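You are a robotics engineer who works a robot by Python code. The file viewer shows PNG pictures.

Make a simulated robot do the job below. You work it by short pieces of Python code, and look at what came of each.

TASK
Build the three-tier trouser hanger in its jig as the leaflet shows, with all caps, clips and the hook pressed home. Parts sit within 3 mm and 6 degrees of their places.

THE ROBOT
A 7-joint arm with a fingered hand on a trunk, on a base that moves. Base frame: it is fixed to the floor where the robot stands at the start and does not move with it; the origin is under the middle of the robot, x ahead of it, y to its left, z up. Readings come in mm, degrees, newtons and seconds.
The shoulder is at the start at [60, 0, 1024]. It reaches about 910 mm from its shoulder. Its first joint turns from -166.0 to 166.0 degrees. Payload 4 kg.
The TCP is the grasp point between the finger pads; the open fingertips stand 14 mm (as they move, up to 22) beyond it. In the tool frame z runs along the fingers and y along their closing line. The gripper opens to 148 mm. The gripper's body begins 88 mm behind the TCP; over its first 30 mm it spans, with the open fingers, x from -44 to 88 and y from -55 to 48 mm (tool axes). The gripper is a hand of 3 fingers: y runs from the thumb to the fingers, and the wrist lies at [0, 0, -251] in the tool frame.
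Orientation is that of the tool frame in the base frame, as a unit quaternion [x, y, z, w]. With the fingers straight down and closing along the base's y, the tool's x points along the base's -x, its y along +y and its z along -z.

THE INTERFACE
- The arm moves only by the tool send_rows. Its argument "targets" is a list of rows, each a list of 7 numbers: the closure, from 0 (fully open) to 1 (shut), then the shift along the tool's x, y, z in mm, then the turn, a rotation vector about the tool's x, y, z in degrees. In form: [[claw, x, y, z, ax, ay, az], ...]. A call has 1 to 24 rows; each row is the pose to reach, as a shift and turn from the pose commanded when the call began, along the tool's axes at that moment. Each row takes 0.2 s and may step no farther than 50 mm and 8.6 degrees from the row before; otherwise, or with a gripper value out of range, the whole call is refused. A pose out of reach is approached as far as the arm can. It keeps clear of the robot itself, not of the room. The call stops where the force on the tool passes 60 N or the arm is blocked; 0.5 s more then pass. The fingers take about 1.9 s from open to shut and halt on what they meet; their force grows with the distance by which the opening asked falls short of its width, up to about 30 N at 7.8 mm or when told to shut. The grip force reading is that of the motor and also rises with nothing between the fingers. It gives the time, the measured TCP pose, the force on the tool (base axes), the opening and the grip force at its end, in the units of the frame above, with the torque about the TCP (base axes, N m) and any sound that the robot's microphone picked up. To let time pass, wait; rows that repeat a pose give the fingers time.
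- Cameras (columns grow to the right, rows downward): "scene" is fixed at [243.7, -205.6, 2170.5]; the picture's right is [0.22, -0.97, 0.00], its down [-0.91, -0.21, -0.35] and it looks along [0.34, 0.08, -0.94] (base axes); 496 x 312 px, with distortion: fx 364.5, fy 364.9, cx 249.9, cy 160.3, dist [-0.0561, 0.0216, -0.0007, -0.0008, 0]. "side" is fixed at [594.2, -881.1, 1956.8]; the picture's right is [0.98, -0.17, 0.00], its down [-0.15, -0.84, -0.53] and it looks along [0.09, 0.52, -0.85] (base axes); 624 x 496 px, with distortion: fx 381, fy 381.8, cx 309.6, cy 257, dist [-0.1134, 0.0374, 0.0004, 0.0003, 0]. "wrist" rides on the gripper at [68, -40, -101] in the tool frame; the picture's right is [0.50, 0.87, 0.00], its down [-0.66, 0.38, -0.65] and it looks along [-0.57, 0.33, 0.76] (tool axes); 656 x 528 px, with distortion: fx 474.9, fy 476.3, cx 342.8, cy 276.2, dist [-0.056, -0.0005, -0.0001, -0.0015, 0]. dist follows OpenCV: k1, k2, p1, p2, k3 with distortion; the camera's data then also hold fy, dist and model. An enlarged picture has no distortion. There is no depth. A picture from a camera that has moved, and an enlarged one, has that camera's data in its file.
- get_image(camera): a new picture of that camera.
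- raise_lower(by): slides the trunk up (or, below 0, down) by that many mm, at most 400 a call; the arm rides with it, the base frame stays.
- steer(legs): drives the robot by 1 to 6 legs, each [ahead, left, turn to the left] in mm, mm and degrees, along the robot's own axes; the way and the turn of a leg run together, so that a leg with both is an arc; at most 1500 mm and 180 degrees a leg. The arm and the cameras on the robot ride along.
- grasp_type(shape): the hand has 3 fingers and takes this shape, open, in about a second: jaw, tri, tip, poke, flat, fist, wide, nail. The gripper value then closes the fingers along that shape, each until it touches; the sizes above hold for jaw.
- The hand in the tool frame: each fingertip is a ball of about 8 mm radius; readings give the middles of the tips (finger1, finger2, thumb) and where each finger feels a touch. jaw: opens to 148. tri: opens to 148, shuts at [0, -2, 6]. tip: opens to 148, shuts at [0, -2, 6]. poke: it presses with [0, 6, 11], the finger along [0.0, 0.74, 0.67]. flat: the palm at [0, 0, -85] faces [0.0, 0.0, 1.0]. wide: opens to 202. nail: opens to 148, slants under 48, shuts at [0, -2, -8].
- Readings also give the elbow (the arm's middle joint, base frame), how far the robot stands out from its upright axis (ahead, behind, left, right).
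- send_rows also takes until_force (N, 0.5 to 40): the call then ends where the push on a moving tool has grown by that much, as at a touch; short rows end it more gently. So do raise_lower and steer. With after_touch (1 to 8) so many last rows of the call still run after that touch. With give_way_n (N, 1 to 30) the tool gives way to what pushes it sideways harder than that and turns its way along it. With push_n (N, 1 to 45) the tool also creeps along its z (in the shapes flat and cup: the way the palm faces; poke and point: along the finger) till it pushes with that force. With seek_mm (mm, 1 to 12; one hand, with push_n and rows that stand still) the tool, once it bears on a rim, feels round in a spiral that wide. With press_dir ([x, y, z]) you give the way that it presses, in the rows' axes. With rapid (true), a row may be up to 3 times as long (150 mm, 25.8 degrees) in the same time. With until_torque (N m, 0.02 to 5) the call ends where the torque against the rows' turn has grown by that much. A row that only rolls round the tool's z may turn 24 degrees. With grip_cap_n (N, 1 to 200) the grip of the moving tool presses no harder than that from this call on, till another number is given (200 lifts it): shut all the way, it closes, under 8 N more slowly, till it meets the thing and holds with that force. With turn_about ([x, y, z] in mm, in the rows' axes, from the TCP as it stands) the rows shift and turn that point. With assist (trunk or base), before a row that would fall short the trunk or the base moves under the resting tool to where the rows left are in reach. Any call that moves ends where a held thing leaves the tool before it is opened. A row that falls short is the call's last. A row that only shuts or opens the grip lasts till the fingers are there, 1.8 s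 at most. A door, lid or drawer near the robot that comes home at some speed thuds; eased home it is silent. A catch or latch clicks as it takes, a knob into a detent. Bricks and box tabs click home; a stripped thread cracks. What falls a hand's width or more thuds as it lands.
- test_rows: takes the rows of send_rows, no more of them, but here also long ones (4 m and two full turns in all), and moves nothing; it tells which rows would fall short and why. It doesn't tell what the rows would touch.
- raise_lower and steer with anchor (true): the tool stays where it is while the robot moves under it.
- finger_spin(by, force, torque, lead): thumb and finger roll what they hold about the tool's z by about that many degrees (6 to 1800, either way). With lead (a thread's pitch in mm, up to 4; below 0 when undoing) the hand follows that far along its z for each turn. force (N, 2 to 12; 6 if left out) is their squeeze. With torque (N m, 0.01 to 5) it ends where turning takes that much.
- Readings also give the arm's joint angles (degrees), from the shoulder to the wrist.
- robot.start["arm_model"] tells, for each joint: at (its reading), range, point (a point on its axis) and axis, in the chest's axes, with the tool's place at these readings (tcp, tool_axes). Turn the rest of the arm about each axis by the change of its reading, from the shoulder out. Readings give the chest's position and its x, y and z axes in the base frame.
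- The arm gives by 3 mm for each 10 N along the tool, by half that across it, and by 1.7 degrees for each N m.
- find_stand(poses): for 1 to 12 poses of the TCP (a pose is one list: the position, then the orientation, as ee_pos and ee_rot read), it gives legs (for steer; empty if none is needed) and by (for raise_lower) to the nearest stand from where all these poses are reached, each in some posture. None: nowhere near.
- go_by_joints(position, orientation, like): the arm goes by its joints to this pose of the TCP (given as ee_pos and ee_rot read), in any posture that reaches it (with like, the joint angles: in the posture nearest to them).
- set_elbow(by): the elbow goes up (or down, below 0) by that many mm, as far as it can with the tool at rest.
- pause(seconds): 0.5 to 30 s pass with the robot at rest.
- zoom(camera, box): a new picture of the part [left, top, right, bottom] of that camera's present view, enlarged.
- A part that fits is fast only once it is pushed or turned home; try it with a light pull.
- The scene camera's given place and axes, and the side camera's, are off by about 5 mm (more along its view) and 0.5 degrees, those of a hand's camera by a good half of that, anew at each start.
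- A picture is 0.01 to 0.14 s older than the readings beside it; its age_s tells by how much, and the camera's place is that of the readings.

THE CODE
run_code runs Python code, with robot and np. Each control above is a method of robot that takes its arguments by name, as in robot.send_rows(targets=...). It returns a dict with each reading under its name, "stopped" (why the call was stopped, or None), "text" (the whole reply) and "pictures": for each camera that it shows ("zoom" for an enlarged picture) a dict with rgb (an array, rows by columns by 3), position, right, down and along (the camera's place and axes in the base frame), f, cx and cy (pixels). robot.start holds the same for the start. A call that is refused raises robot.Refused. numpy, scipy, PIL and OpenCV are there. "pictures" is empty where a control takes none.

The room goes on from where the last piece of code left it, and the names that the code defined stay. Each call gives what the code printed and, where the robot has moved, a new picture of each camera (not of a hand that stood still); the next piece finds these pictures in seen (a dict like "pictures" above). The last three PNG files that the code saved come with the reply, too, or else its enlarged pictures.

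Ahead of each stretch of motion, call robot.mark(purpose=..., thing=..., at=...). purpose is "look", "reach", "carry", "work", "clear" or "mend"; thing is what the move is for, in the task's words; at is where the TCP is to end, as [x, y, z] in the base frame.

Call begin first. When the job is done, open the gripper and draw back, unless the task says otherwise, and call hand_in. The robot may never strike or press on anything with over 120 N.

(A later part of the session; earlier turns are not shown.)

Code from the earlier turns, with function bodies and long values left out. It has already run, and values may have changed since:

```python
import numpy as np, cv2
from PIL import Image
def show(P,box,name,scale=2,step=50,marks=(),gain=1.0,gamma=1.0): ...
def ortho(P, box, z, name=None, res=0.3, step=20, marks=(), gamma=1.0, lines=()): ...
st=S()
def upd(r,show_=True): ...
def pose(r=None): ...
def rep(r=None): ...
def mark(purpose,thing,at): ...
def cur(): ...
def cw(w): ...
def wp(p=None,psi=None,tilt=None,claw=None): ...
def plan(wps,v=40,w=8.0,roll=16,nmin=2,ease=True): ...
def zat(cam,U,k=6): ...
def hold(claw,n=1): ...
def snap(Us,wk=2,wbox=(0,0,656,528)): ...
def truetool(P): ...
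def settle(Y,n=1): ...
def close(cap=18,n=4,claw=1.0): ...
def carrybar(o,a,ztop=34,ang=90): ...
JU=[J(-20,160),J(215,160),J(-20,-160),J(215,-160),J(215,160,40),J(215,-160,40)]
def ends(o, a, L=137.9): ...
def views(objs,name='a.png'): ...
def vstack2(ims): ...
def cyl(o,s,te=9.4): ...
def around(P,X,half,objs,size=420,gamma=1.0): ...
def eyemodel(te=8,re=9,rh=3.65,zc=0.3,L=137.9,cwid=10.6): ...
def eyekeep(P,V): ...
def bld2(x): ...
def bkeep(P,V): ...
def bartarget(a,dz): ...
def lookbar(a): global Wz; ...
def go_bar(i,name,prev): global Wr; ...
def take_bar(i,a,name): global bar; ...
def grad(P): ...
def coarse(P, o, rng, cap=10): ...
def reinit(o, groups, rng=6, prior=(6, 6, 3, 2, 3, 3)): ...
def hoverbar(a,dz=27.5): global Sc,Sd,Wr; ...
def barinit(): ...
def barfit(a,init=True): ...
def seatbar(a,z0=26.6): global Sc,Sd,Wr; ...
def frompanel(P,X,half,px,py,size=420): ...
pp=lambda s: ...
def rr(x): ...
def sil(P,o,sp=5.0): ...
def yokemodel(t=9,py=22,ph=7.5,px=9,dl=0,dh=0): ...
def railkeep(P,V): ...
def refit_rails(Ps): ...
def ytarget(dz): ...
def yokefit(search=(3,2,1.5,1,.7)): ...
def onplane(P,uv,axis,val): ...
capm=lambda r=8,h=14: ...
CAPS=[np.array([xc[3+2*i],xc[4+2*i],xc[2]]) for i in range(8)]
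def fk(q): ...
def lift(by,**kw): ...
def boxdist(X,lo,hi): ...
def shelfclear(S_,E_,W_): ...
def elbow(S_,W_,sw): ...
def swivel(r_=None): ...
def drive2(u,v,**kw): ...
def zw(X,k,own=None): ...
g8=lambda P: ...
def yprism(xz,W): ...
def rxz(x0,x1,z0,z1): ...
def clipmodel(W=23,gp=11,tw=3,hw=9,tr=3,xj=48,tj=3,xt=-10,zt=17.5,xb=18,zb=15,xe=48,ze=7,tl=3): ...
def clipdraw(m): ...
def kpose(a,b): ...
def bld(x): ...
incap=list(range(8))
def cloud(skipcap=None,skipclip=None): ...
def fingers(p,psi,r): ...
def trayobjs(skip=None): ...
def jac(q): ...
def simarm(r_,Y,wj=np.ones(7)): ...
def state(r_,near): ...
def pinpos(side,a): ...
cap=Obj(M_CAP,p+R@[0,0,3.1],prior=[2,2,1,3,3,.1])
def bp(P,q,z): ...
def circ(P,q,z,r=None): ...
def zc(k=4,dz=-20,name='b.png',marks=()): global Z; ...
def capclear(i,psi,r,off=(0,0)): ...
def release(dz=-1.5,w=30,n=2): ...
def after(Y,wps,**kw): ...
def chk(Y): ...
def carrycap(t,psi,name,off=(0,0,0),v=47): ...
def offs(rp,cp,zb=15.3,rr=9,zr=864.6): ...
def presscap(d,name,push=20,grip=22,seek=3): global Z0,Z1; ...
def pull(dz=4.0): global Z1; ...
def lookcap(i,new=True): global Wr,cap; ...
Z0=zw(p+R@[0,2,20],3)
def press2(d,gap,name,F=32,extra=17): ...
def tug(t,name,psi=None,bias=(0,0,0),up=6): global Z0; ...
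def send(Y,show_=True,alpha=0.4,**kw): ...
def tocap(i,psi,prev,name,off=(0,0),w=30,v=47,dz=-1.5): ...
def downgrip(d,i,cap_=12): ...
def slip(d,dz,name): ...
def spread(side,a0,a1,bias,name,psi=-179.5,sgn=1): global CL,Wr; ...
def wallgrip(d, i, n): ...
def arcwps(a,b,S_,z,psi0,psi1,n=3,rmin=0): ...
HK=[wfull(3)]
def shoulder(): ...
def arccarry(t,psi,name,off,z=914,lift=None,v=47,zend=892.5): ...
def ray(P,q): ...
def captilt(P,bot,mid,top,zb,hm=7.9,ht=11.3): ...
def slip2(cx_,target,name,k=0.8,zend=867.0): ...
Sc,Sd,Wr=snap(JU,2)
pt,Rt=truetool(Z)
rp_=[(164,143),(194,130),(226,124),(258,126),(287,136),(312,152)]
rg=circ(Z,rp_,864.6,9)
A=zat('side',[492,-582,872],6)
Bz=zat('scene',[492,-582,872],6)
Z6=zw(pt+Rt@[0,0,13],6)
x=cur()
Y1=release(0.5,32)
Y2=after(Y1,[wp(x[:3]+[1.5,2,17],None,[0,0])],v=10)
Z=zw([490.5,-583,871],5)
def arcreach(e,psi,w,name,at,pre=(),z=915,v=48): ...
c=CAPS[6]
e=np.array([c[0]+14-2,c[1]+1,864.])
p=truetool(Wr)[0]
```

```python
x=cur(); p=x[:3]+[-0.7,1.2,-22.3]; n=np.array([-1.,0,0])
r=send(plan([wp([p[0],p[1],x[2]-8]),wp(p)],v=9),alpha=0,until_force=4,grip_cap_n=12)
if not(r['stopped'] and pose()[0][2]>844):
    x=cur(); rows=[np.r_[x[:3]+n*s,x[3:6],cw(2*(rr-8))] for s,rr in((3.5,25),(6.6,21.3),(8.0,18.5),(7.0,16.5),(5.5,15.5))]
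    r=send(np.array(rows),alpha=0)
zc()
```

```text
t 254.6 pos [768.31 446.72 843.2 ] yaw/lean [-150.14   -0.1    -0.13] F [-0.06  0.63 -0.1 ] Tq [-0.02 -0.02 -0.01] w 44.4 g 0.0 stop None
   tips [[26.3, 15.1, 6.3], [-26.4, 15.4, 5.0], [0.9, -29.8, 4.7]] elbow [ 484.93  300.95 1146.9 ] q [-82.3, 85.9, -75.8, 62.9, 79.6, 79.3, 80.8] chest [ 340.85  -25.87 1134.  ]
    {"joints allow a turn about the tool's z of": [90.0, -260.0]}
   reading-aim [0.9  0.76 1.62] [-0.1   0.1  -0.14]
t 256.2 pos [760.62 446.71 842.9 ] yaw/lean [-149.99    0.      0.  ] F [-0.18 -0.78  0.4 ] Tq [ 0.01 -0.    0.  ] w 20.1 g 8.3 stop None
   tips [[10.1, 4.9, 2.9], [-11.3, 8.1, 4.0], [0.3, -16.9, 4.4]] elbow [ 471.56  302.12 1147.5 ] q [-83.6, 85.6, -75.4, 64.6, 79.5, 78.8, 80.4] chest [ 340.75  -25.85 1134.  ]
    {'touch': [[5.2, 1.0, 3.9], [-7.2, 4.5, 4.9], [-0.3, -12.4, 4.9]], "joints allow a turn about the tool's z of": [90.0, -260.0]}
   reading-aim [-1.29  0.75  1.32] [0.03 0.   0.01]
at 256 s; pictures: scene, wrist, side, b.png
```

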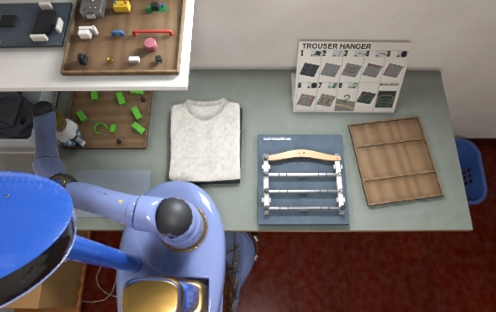

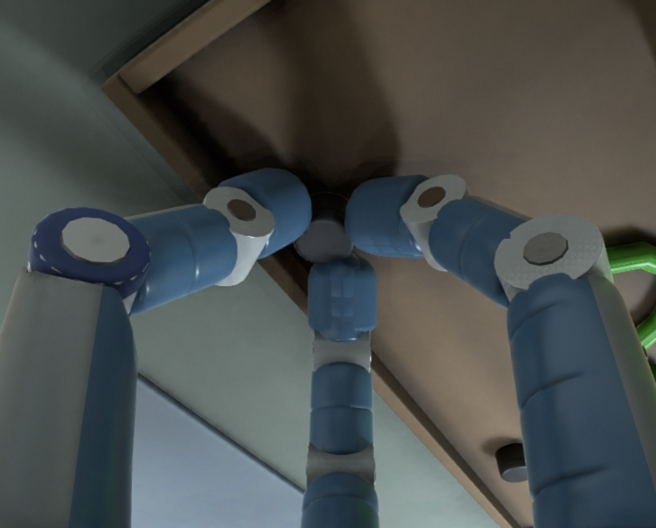

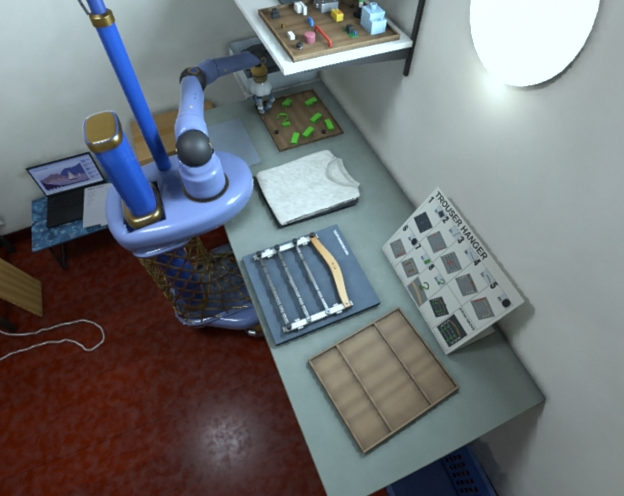

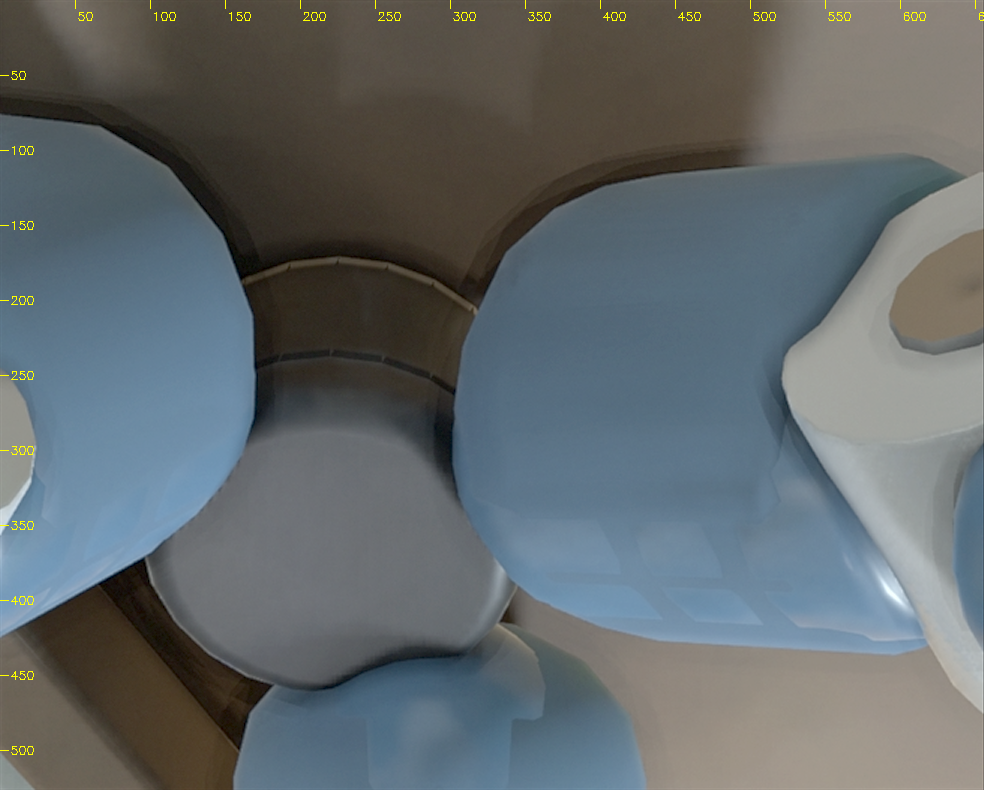

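```python
pt,Rt=truetool(Z); cb=circ(Z,[(162,187),(192,176),(225,171),(258,175),(289,187),(317,205)],825.85,8.75); ct=circ(Z,[(97,372),(104,397),(120,420),(145,440),(175,455),(342,392),(333,413)],837.0)
print(pt,cb,ct); d=(cb[0]+ct[0][:2])/2-pt[:2]; print(d)
x=cur(); a=x.copy(); a[0]+=3; b=a.copy(); b[6]=cw(27); c_=b.copy(); c_[:2]+=d; c_[2]-=1.7
mark('reach','sixth cap',c_[:3])
r=send(np.array([a,a,b,c_,c_]),alpha=0); close(12); incap.remove(6); zc()
```

```text
[761.32 446.3  842.81] (array([757.03, 446.64]), np.float64(0.06)) (array([756.68, 446.57,   8.83]), np.float64(0.07))
[-4.46  0.3 ]
t 258.1 pos [760.6  447.53 841.8 ] yaw/lean [-149.99    0.      0.  ] F [1.25 0.54 0.1 ] Tq [ 0.01 -0.   -0.02] w 28.3 g 0.1 stop None
   tips [[17.4, 9.8, 5.0], [-17.8, 11.2, 5.2], [-0.6, -21.3, 4.8]] elbow [ 471.56  302.12 1147.5 ] q [-83.6, 85.6, -75.2, 64.4, 79.3, 78.7, 80.7] chest [ 340.85  -25.87 1134.  ]
    {'touch': [None, [-27.0, 9.8, 6.0], None], "joints allow a turn about the tool's z of": [90.0, -260.0]}
   reading-aim [0.15 1.27 1.92] [0.03 0.   0.01]
t 259.9 pos [760.48 447.46 841.7 ] yaw/lean [-149.99    0.      0.  ] F [ 0.15 -0.24 -0.2 ] Tq [-0.01 -0.01  0.02] w 14.7 g 11.7 stop None
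   tips [[13.4, 6.0, 5.0], [-12.0, 7.2, 4.1], [0.0, -14.1, 5.4]] elbow [ 471.56  302.12 1147.5 ] q [-83.6, 85.6, -75.2, 64.4, 79.3, 78.7, 80.7] chest [ 340.75  -25.85 1133.9 ]
    {'mean force': [0.29, -0.03, 0.43], 'touch': [[8.1, 3.3, 6.7], [-6.9, 4.9, 4.9], [-0.3, -8.6, 4.6]], "joints allow a turn about the tool's z of": [90.0, -260.0]}
at 260 s; pictures: scene, wrist, side, b.png
```

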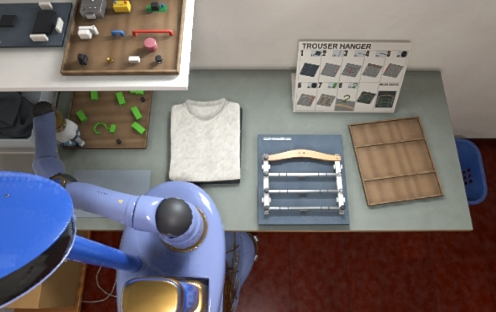

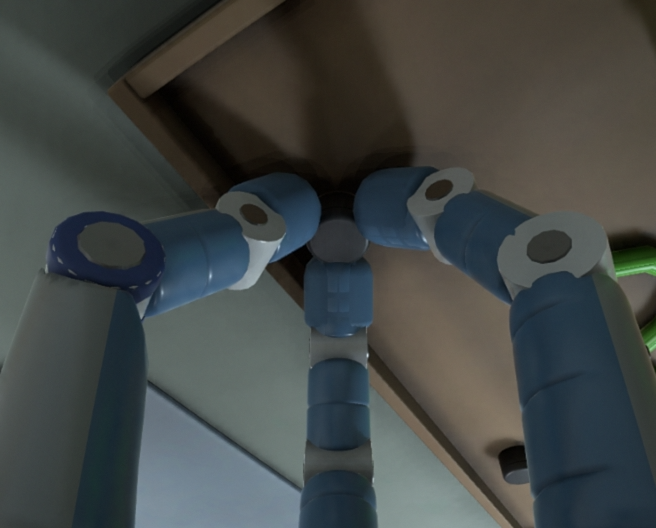

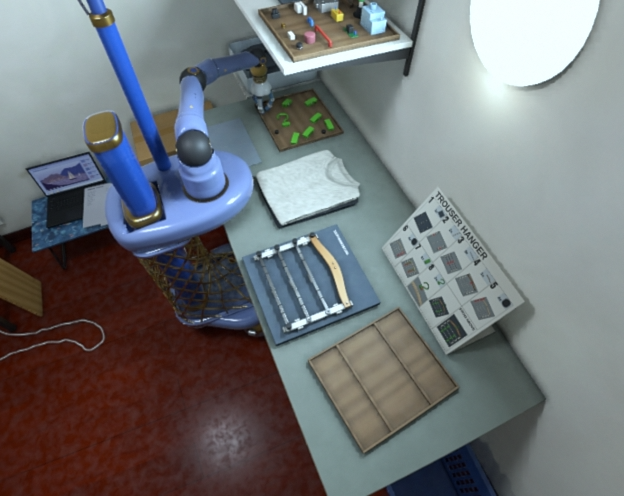

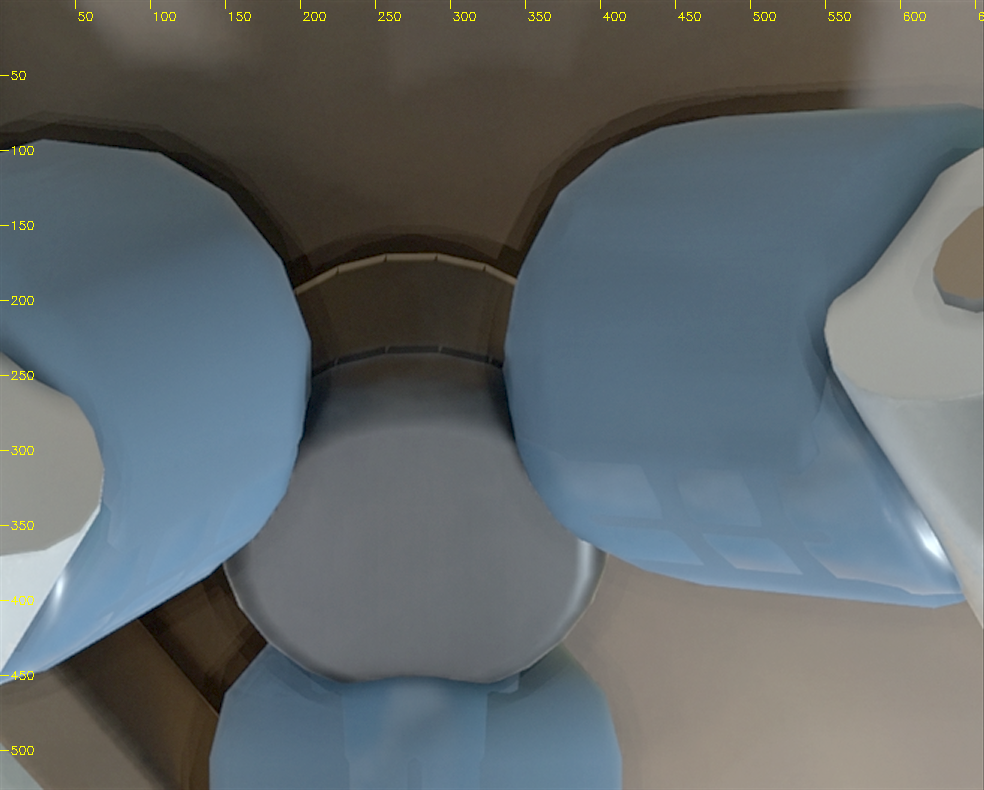

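```python
def fitrows(wps,nmax=23,pre=None):
    for v in range(40,90,2):
        Y=plan(wps,v=v) if pre is None else after(pre,wps,v=v)
        if len(Y)<=nmax: break
    X=np.vstack([cur() if pre is None else pre[-1],Y]); big=np.linalg.norm(np.diff(X[:,:3],axis=0),axis=1).max()
    return Y,({'rapid':True} if big>49.5 else {})
def arccarry(t,psi,name,off,z=914,lift=24,zend=892.5,rmin=70):
    x=cur(); e=np.array([t[0],t[1],zend])+off
    Y0=np.array([np.r_[x[:3]+[0,0,lift*0.6],x[3:]]])
    W_=arcwps(x,e,shoulder(),z,x[3],psi,4,rmin); W_[0][0][2]=902
    Y,kw=fitrows([wp(x[:3]+[0,0,lift+6])]+W_+[wp(e,psi,[0,0])],22,Y0); Y=settle(np.vstack([Y0,Y])); chk(Y); print(kw)
    mark('carry',name,[t[0],t[1],882]); return send(Y,**kw)
br=cur()[:3]-pose()[0]; print(br)
t=pinpos(-1,65); r=arccarry(t,-180,'sixth cap',br+[-0.8,-0.8,0.5]); zc()
```

```text
[-0.03 -1.19 -1.82]
rows 24 end q [ 40.24  80.47 -77.43  71.17  76.79  81.4  -19.67] j7 range -19.667029537914324 79.94304832373741 min clear 57.01818037234504 min swivel 73.031425178906
{'rapid': True}
t 265.2 pos [ 557.67 -581.63  887.7 ] yaw/lean [-179.96    0.03    0.23] F [-0.35 -0.64  0.4 ] Tq [-0.03  0.02  0.02] w 14.6 g 12.1 stop None
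   tips [[12.5, 8.4, 6.4], [-11.2, 6.4, 4.7], [-0.1, -13.5, 4.8]] elbow [ 630.65 -269.64 1176.9 ] q [39.6, 80.8, -77.9, 71.8, 77.3, 81.7, -19.8] chest [ 340.53  -26.41 1133.4 ]
    {'touch': [[9.0, 5.4, 5.8], [-6.1, 5.3, 5.0], [0.0, -8.7, 4.7]], "joints allow a turn about the tool's z of": [190.0, -210.0]}
   reading-aim [ 1.42  2.51 -3.48] [ 0.23 -0.03  0.04]
at 265 s; pictures: scene, wrist, side, b.png
```

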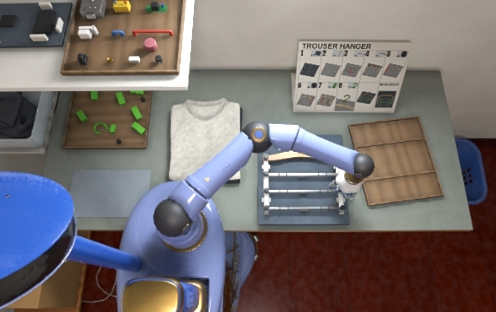

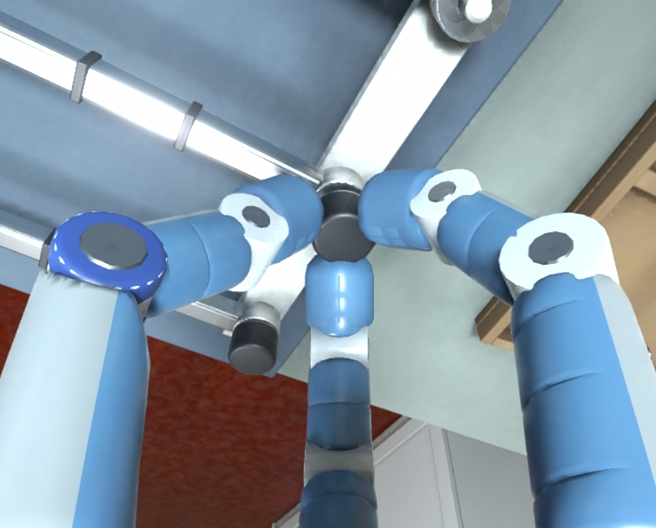

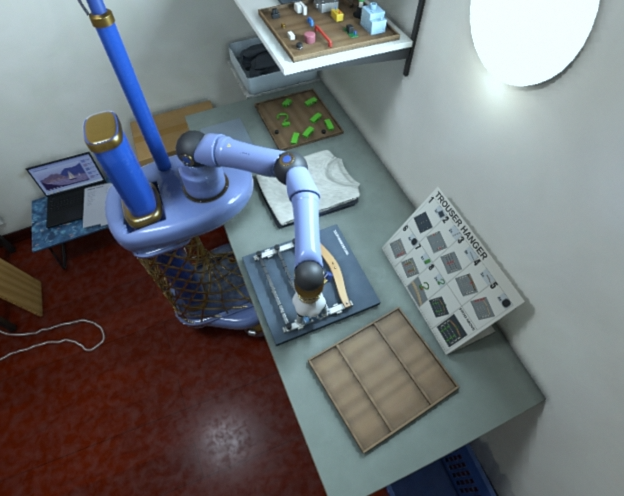

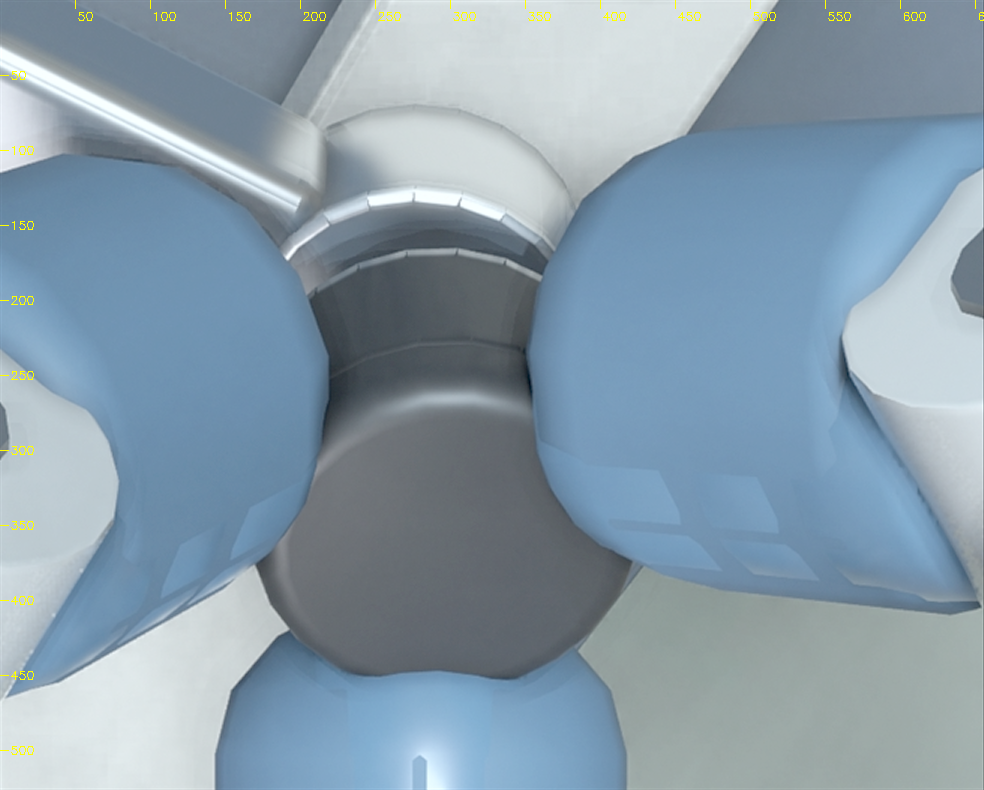

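```python
pt,Rt=truetool(Z)
cx_=captilt(Z,[(208,193),(238,176),(271,167),(305,165),(337,172),(360,184)],[(220,250),(246,237),(279,228),(313,226),(347,232)],[(171,376),(180,404),(198,427),(222,444),(421,377),(408,402),(385,430),(362,445)],15.9)
rp_=[(187,163),(216,142),(244,128),(276,123),(307,126),(336,137),(360,156)]
rg=circ(Z,rp_,864.6,9); print(rg,pt,'shift',rg[0]-cx_[:2])
Sc,Sd,_=snap(JU,0); refit_rails([Sc,Sd])
Image.fromarray(show(Sd,[180,430,700,740],None,scale=2.2,step=0,gamma=.7)).save('b.png')
```

```text
cap bottom [ 558.3  -582.81  873.25] lean deg [ 1.65 -3.37] res 0.3159676510031841
(array([ 556.28, -583.25]), np.float64(0.2)) [ 558.   -582.52  887.83] shift [-2.02 -0.45]
obj [ 589.31 -306.52  856.18] rpy [0.04 0.06 0.41] +- [0.14 0.04 0.11 0.28 0.08 0.04]
obj [ 589.6  -582.1   855.87] rpy [-0.09 -0.    0.55] +- [0.11 0.05 0.12 0.28 0.08 0.04]
inliers [('scene', 110, 107), ('scene', 54, 42), ('side', 80, 78), ('side', 125, 96)]
at 265 s; pictures: b.png
```

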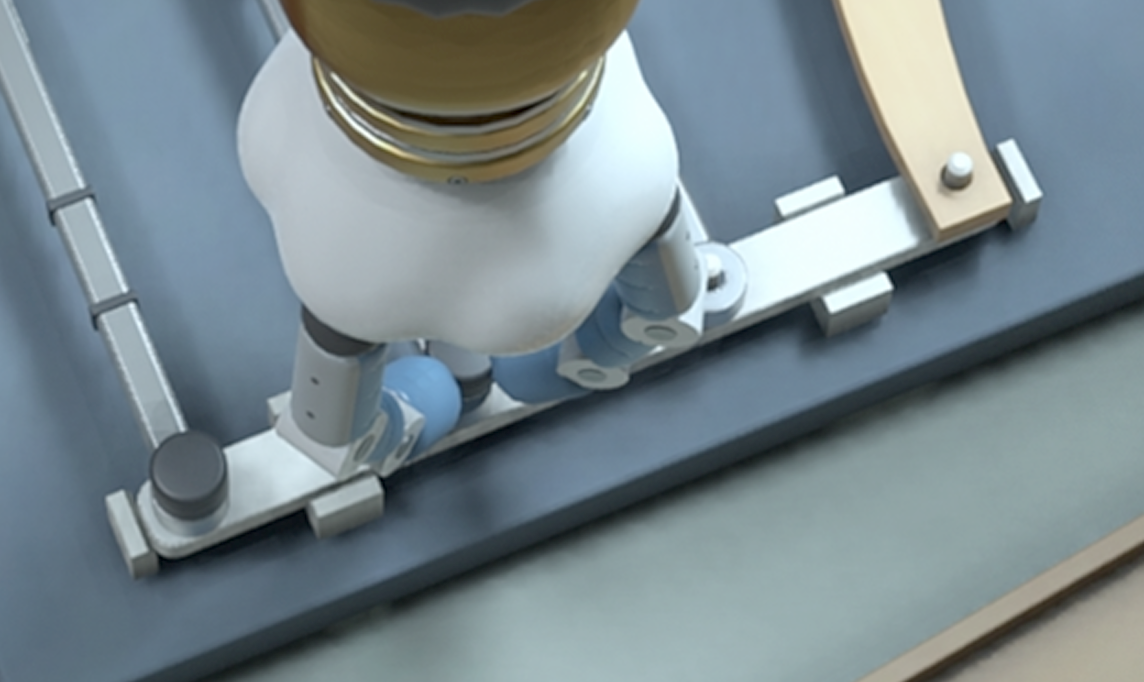

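```python
x=cur(); rows=[np.r_[x[:3]+[-1.5,-0.2,dz],x[3:]] for dz in (0.5,-1.5,-3.5,-5.5)]
mark('carry','sixth cap',rows[-1][:3]); r=send(np.array(rows),alpha=0,until_force=3.5); zc()
```

```text
t 266.7 pos [ 555.6  -584.03  885.4 ] yaw/lean [-179.96    0.01    0.11] F [0.47 1.64 0.2 ] Tq [0.02 0.02 0.  ] w 14.3 g 12.2 stop stopped in row 4: the force on the tool changed by as much as was asked; the commanded pose now lies on the row's line, as far along as the tool got
   tips [[13.0, 6.6, 4.8], [-11.2, 6.4, 4.7], [-0.1, -13.5, 4.8]] elbow [ 632.52 -269.55 1177.5 ] q [40.0, 80.9, -77.5, 71.7, 77.2, 81.4, -20.0] chest [ 340.76  -26.26 1133.4 ]
    {'touch': [[8.9, 4.5, 6.1], [-6.3, 5.2, 4.6], [-0.3, -8.0, 5.6]], "joints allow a turn about the tool's z of": [190.0, -210.0], 'stopped in row 4': "the force on the tool changed by as much as was asked; the commanded pose now lies on the row's line, as far along as the tool got"}
at 267 s; pictures: scene, wrist, side, b.png
```

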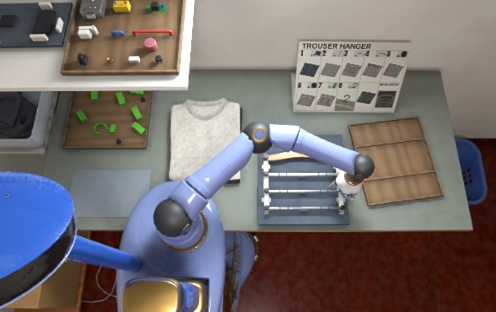

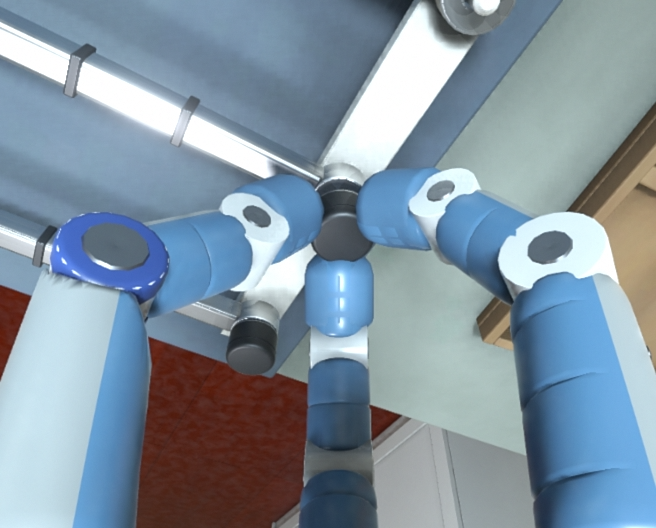

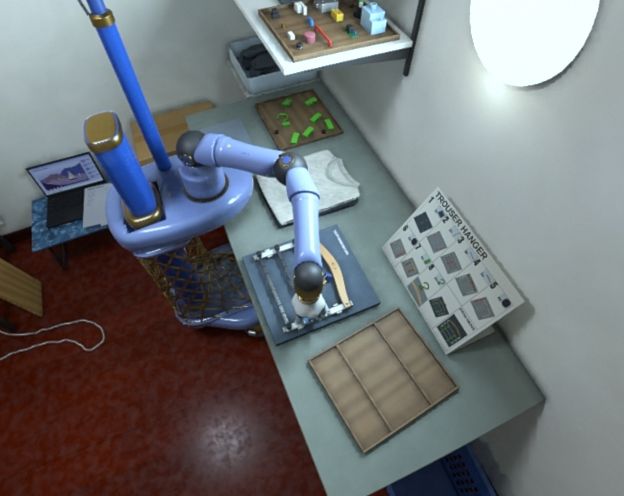

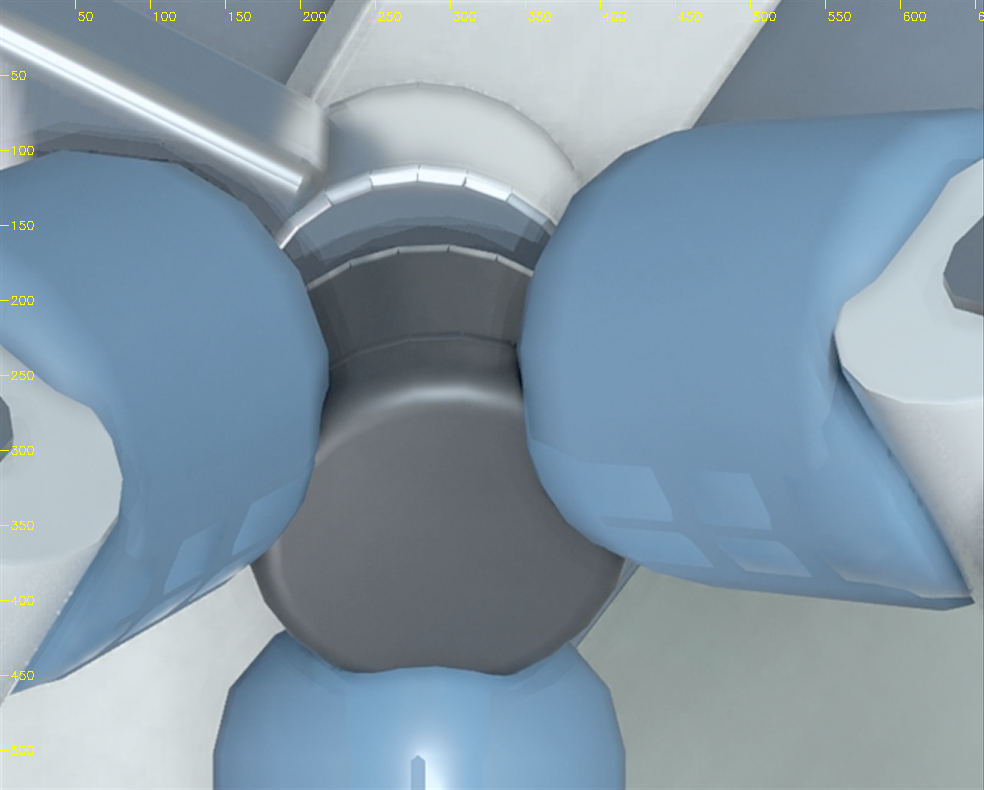

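```python
def presscap(d,name,push=17,grip=22,seek=3,dz=-1.5):
    global Z0,Z1
    x=cur(); mark('work',name,[x[0]+d[0],x[1]+d[1],877])
    y=x.copy(); y[:3]+=[d[0],d[1],dz]
    r=send(np.array([y]),alpha=0,grip_cap_n=grip,show_=False)
    r=send(hold(1.0,3),push_n=push,seek_mm=seek,show_=False); rep()
    p,R=pose(); Z0=zw(p+R@[0,2,20],3)
    if 'snap' not in str(r.get('heard')) or 'pop' in str(r.get('heard')): zc(); return False
    return pull()
presscap([0.9,1.0],'sixth cap',push=18,dz=-0.5)
```

```text
t 273.7 pos [ 553.82 -580.56  877.8 ] yaw/lean [178.8    1.14   2.75] F [ 0.39 -0.09  3.4 ] Tq [0.12 0.01 0.01] w 14.8 g 22.1 stop stopped in row 3: it sank and bears again, or is held from two sides; the commanded pose is now the measured one
   tips [[14.6, 5.9, 5.9], [-8.1, 8.7, 3.8], [0.2, -11.7, 4.0]] elbow [ 618.25 -280.07 1178.4 ] q [42.3, 80.7, -75.1, 69.3, 76.0, 82.6, -18.2] chest [ 340.87  -26.69 1131.6 ]
    {'mean force': [0.19, 1.34, 6.36], 'touch': [[10.9, 5.0, 5.0], [-4.1, 6.9, 3.3], [0.5, -7.8, 5.7]], "joints allow a turn about the tool's z of": [190.0, -160.0], 'the tool went since the first touch': [-2.5, 2.0, -2.7], 'heard': 'snap', 'stopped in row 3': 'it sank and bears again, or is held from two sides; the commanded pose is now the measured one'}
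t 274.6 pos [ 553.2  -581.03  880.3 ] yaw/lean [178.92   1.03   2.76] F [-0.73 -0.04 -1.3 ] Tq [ 0.03 -0.01  0.1 ] w 14.9 g 22.0 stop None
   tips [[14.5, 7.5, 6.5], [-8.5, 8.3, 3.6], [0.2, -11.7, 4.0]] elbow [ 621.14 -280.93 1179.9 ] q [42.3, 80.4, -75.2, 69.3, 75.7, 82.7, -18.3] chest [ 341.02  -26.93 1131.7 ]
    {'touch': [[11.1, 5.4, 5.4], [-5.1, 5.7, 4.5], [1.3, -8.0, 5.2]], "joints allow a turn about the tool's z of": [190.0, -160.0]}
   reading-aim [-0.62 -0.48 -1.5 ] [0.01 0.11 0.12]
at 275 s; pictures: scene, wrist, side, b.png
```

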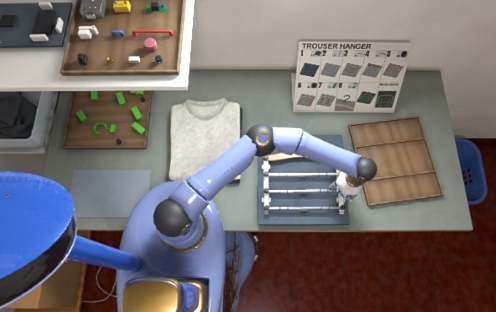

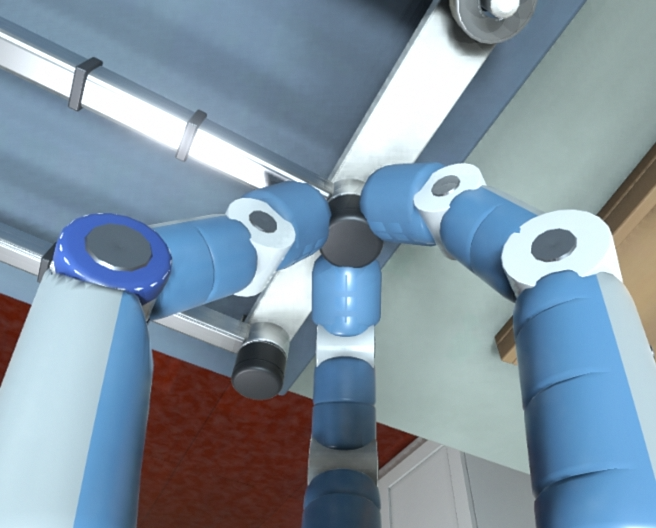

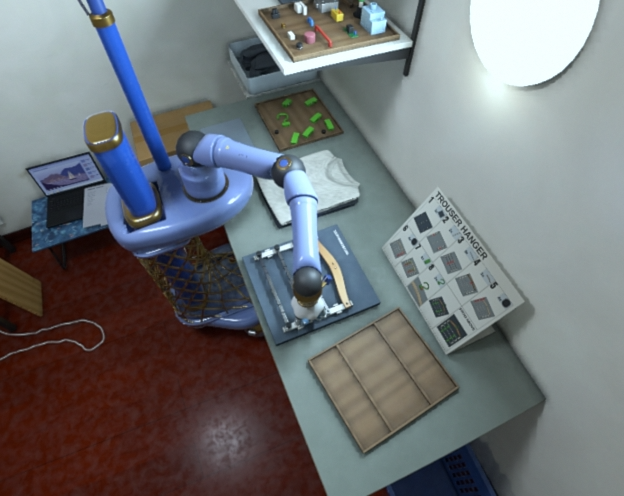

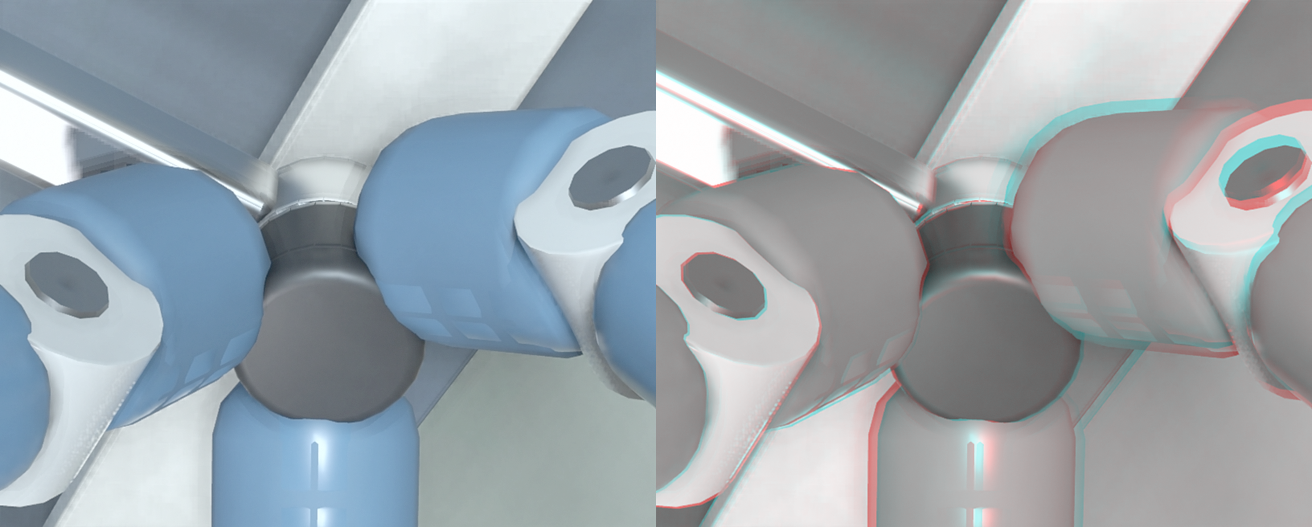

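```python
p,R=pose(); st.cmd=(p+[0,0,0.5],R)
d,gap=spread(-1,0,65,[-1.2,0,0.5],'fifth cap')
```

```text
t 277.3 pos [ 525.44 -564.12  897.2 ] yaw/lean [-179.61   -0.04   -0.34] F [ 0.13  0.59 -0.8 ] Tq [-0.03  0.03  0.  ] w 58.9 g 0.1 stop None
   tips [[31.8, 18.1, 6.2], [-31.8, 17.7, 6.6], [-0.2, -37.6, 5.4]] elbow [ 639.18 -260.9  1196.4 ] q [38.2, 77.7, -77.4, 80.8, 75.8, 79.7, -27.0] chest [ 341.12  -27.88 1133.6 ]
    {"joints allow a turn about the tool's z of": [200.0, -150.0]}
   reading-aim [ 2.2  -0.17 -2.3 ] [-0.34  0.04 -0.11]
tool [ 525.91 -564.39  896.45] [-179.46   -0.08   -0.3 ] shift [-1.46  0.53] gap 2.550496792237027
at 277 s; pictures: scene, wrist, side, a.png
```

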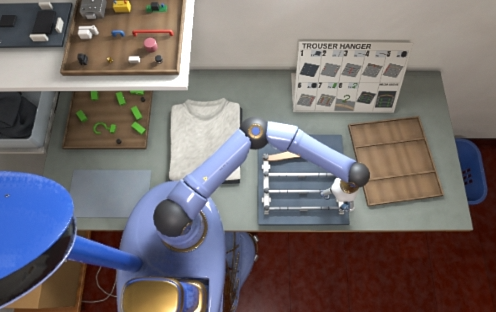

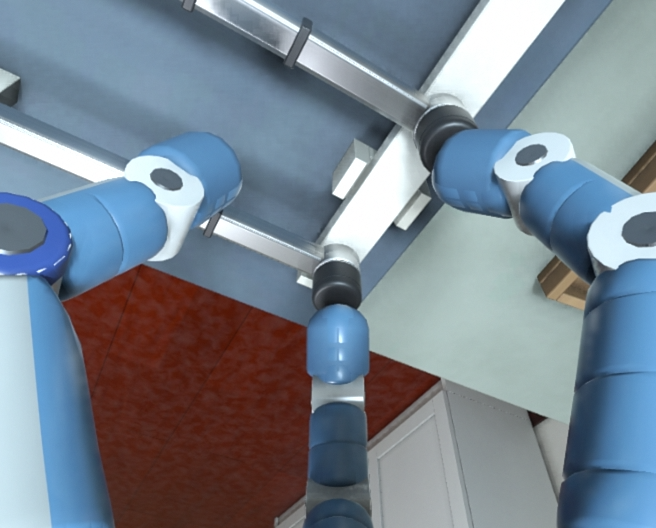

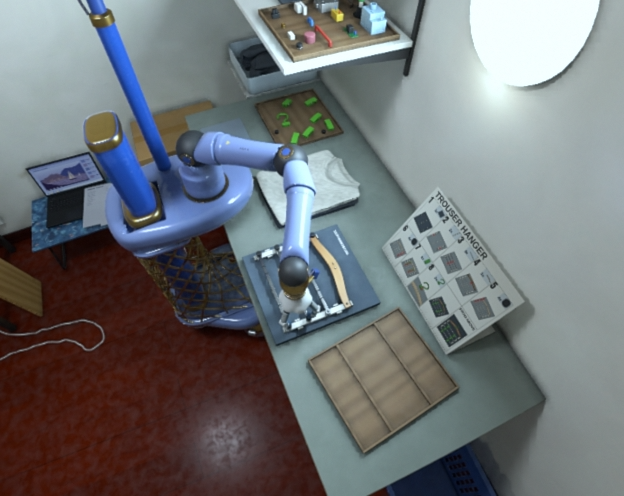

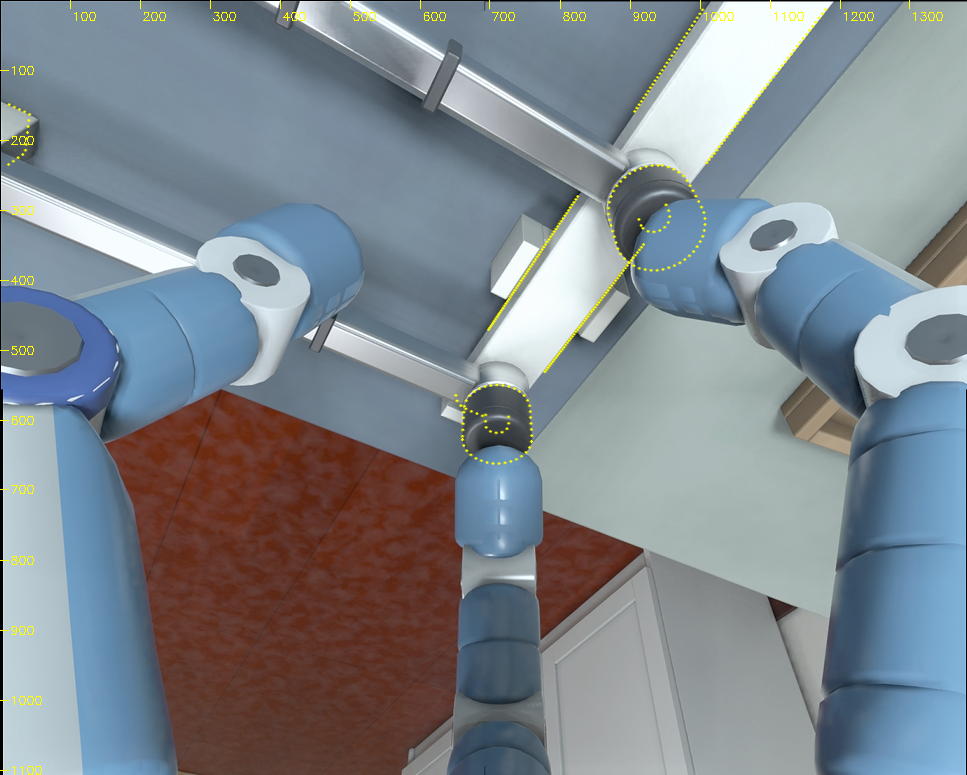

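```python
r=press2([-1.0,1.0],gap,'fifth cap',F=33); print(cur())
print([(psi,round(capclear(7,psi,23),1),round(capclear(4,psi,23),1)) for psi in range(-240,-119,10)])
```

```text
t 280.4 pos [ 523.61 -564.01  891.2 ] yaw/lean [-179.73    0.08   -1.39] F [ 1.31  0.83 27.6 ] Tq [-0.43 -0.12 -0.02] w 59.4 g 0.1 stop None
   tips [[32.6, 18.8, 5.0], [-31.9, 18.2, 5.5], [-0.2, -37.6, 5.4]] elbow [ 637.68 -261.18 1195.8 ] q [37.8, 77.9, -76.6, 82.2, 76.7, 77.6, -28.0] chest [ 339.87  -25.24 1132.4 ]
    {'touch': [[33.0, 15.8, 14.3], [-32.5, 16.0, 13.6], None], "joints allow a turn about the tool's z of": [200.0, -150.0], 'heard': 'snap'}
[ 523.12 -563.02  879.53 -179.53   -0.1     0.01    0.6 ]
[(-240, np.float64(-5.9), np.float64(-7.2)), (-230, np.float64(-6.0), np.float64(-5.8)), (-220, np.float64(-6.8), np.float64(-3.2)), (-210, np.float64(-7.1), np.float64(-1.7)), (-200, np.float64(-6.8), np.float64(0.4)), (-190, np.float64(-5.9), np.float64(3.5)), (-180, np.float64(-5.8), np.float64(5.1)), (-170, np.float64(-4.1), np.float64(1.2)), (-160, np.float64(-1.2), np.float64(-2.9)), (-150, np.float64(2.1), np.float64(-6.6)), (-140, np.float64(-1.2), np.float64(-7.9)), (-130, np.float64(-4.1), np.float64(-7.3)), (-120, np.float64(-5.9), np.float64(-7.2))]
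at 280 s; pictures: scene, wrist, side
```

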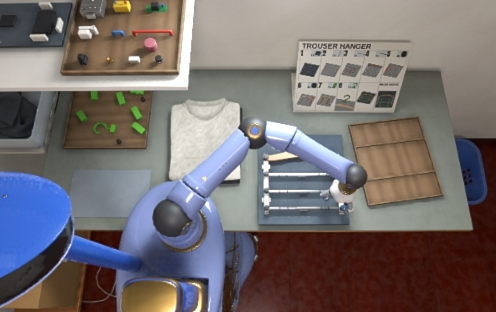

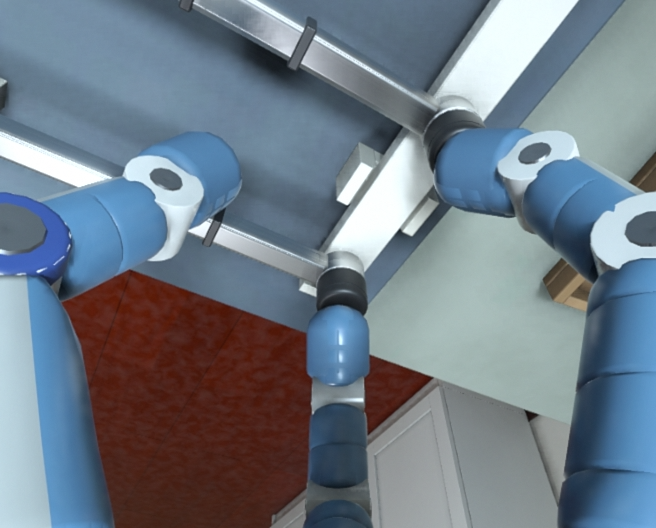

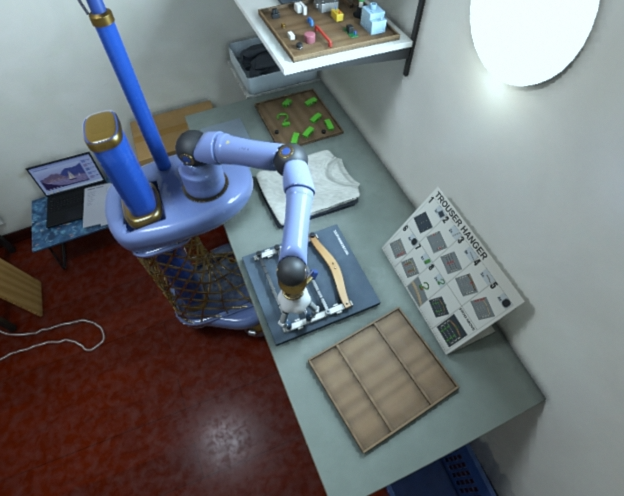

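```python
def arcreach(e,psi,w,name,at,Y0,up,z=916,rmin=30,dry=False):
    x=Y0[-1]; e=np.array(e,float)
    W_=arcwps(x,e,shoulder(),z,x[3],psi,4,rmin); W_[-1][0][2]=900
    W_=[(p,s,[0,0] if k==0 else None,cw(w) if k==2 else None) for k,(p,s,_,_) in enumerate(W_)]
    Y,kw=fitrows([wp([x[0],x[1],up])]+W_+[wp(e,psi,[0,0],cw(w))],23-len(Y0),Y0); Y=settle(np.vstack([Y0,Y])); chk(Y); print(kw)
    if dry: return Y
    mark('reach',name,at); return send(Y,**kw)
x=cur(); c=CAPS[7]; e=np.array([c[0]+1.5-2.5,c[1]+1,865.])
Y0=np.array([np.r_[x[:2],896,x[3:]]])
r=arcreach(e,-150,30,'seventh cap',[c[0],c[1],841],Y0,908)
lookcap(7); p=truetool(Wr)[0]; print('tool',p,'cap',cap.p,'cap-tool',cap.p-p,'tool-aim',p-e)
```

```text
rows 24 end q [-87.29  77.14 -75.77 100.27  79.55  74.05  49.79] j7 range -27.063745210578038 49.794054409238285 min clear 46.819436420348396 min swivel 70.89096090439247
{'rapid': True}
t 285.5 pos [767.09 283.49 862.9 ] yaw/lean [-149.89    0.39   -0.29] F [-0.25  0.26  0.6 ] Tq [0.   0.02 0.01] w 28.8 g 0.0 stop None
   tips [[19.0, 11.9, 6.2], [-19.9, 11.9, 6.6], [0.2, -23.9, 6.3]] elbow [ 454.23  304.39 1191.5 ] q [-87.6, 78.0, -76.2, 99.8, 80.0, 74.3, 50.3] chest [ 339.48  -27.4  1131.8 ]
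    {"joints allow a turn about the tool's z of": [120.0, -320.0]}
   reading-aim [ 0.39  1.12 -2.1 ] [-0.29 -0.39  0.12]
tool [770.28 283.32 861.57] cap [767.76 281.41 837.7 ] cap-tool [ -2.52  -1.91 -23.86] tool-aim [ 3.57  0.94 -3.43]
at 286 s; pictures: scene, wrist, side, a.png
```

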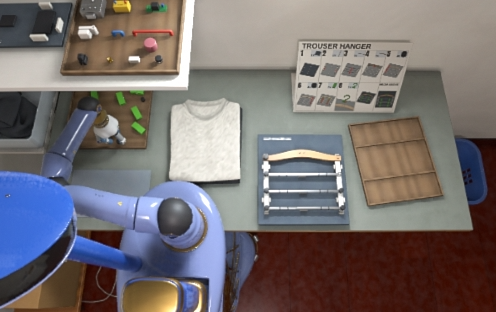

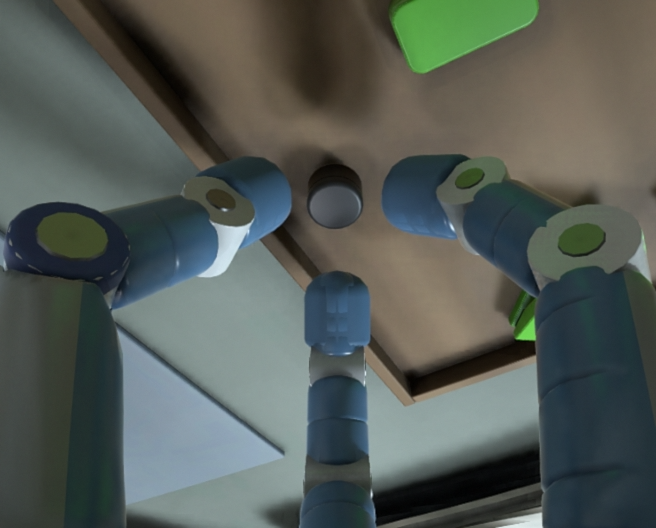

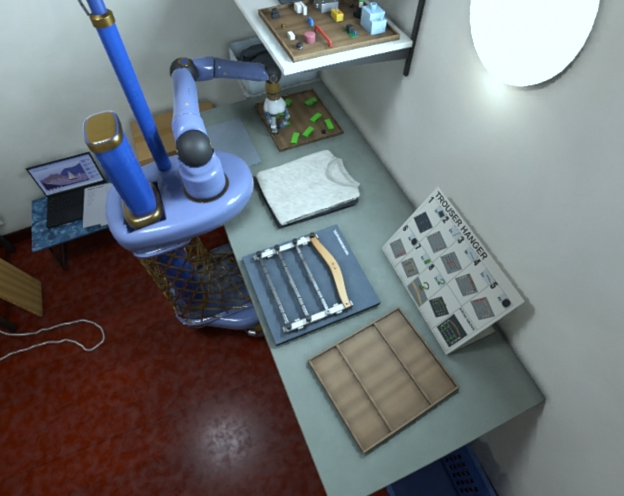

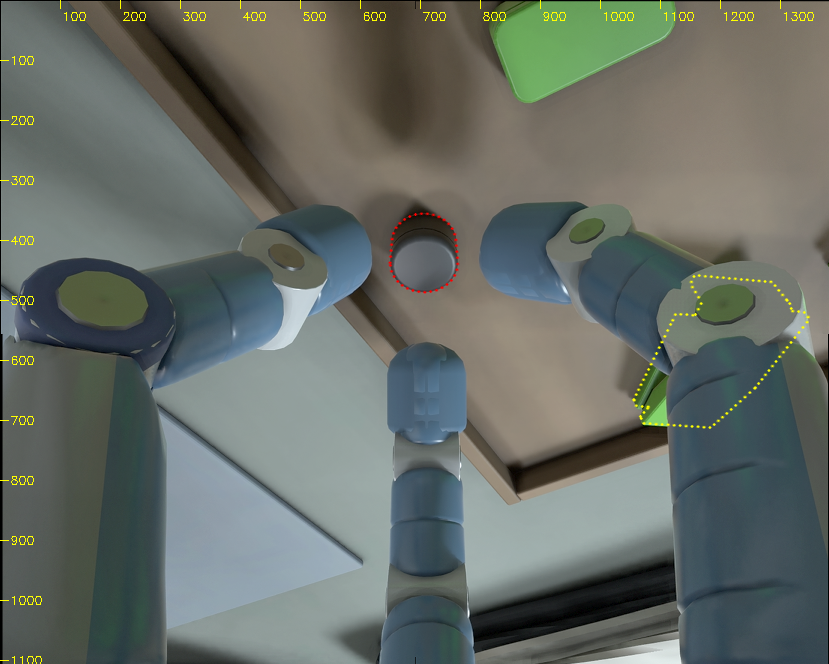

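```python
HK.append(Wr)
mark('reach','seventh cap',[c[0],c[1],841])
r=upd(robot.set_elbow(by=-45)); print(swivel()[:2])
lookcap(7); p=truetool(Wr)[0]; print('tool',p,'cap',cap.p,'cap-tool',cap.p-p,cur())
```

```text
t 286.3 pos [767.24 284.59 864.2 ] yaw/lean [-149.99    0.37   -0.17] F [0.14 0.17 1.1 ] Tq [-0.01 -0.01  0.03] w 28.8 g 0.1 stop None
   tips [[19.0, 11.9, 6.2], [-19.9, 11.9, 6.6], [0.2, -23.9, 6.3]] elbow [ 441.37  306.46 1153.2 ] q [-89.0, 84.6, -83.2, 99.8, 85.7, 82.1, 49.5] chest [ 340.23  -26.34 1126.4 ]
(np.float64(81.46581648986562), np.float64(172.4289020587108))
tool [770.53 283.82 862.4 ] cap [767.76 281.4  837.74] cap-tool [ -2.77  -2.42 -24.67] [ 766.86  282.82  864.16 -149.97   -0.08   -0.11    0.8 ]
at 286 s; pictures: scene, wrist, side, a.png
```

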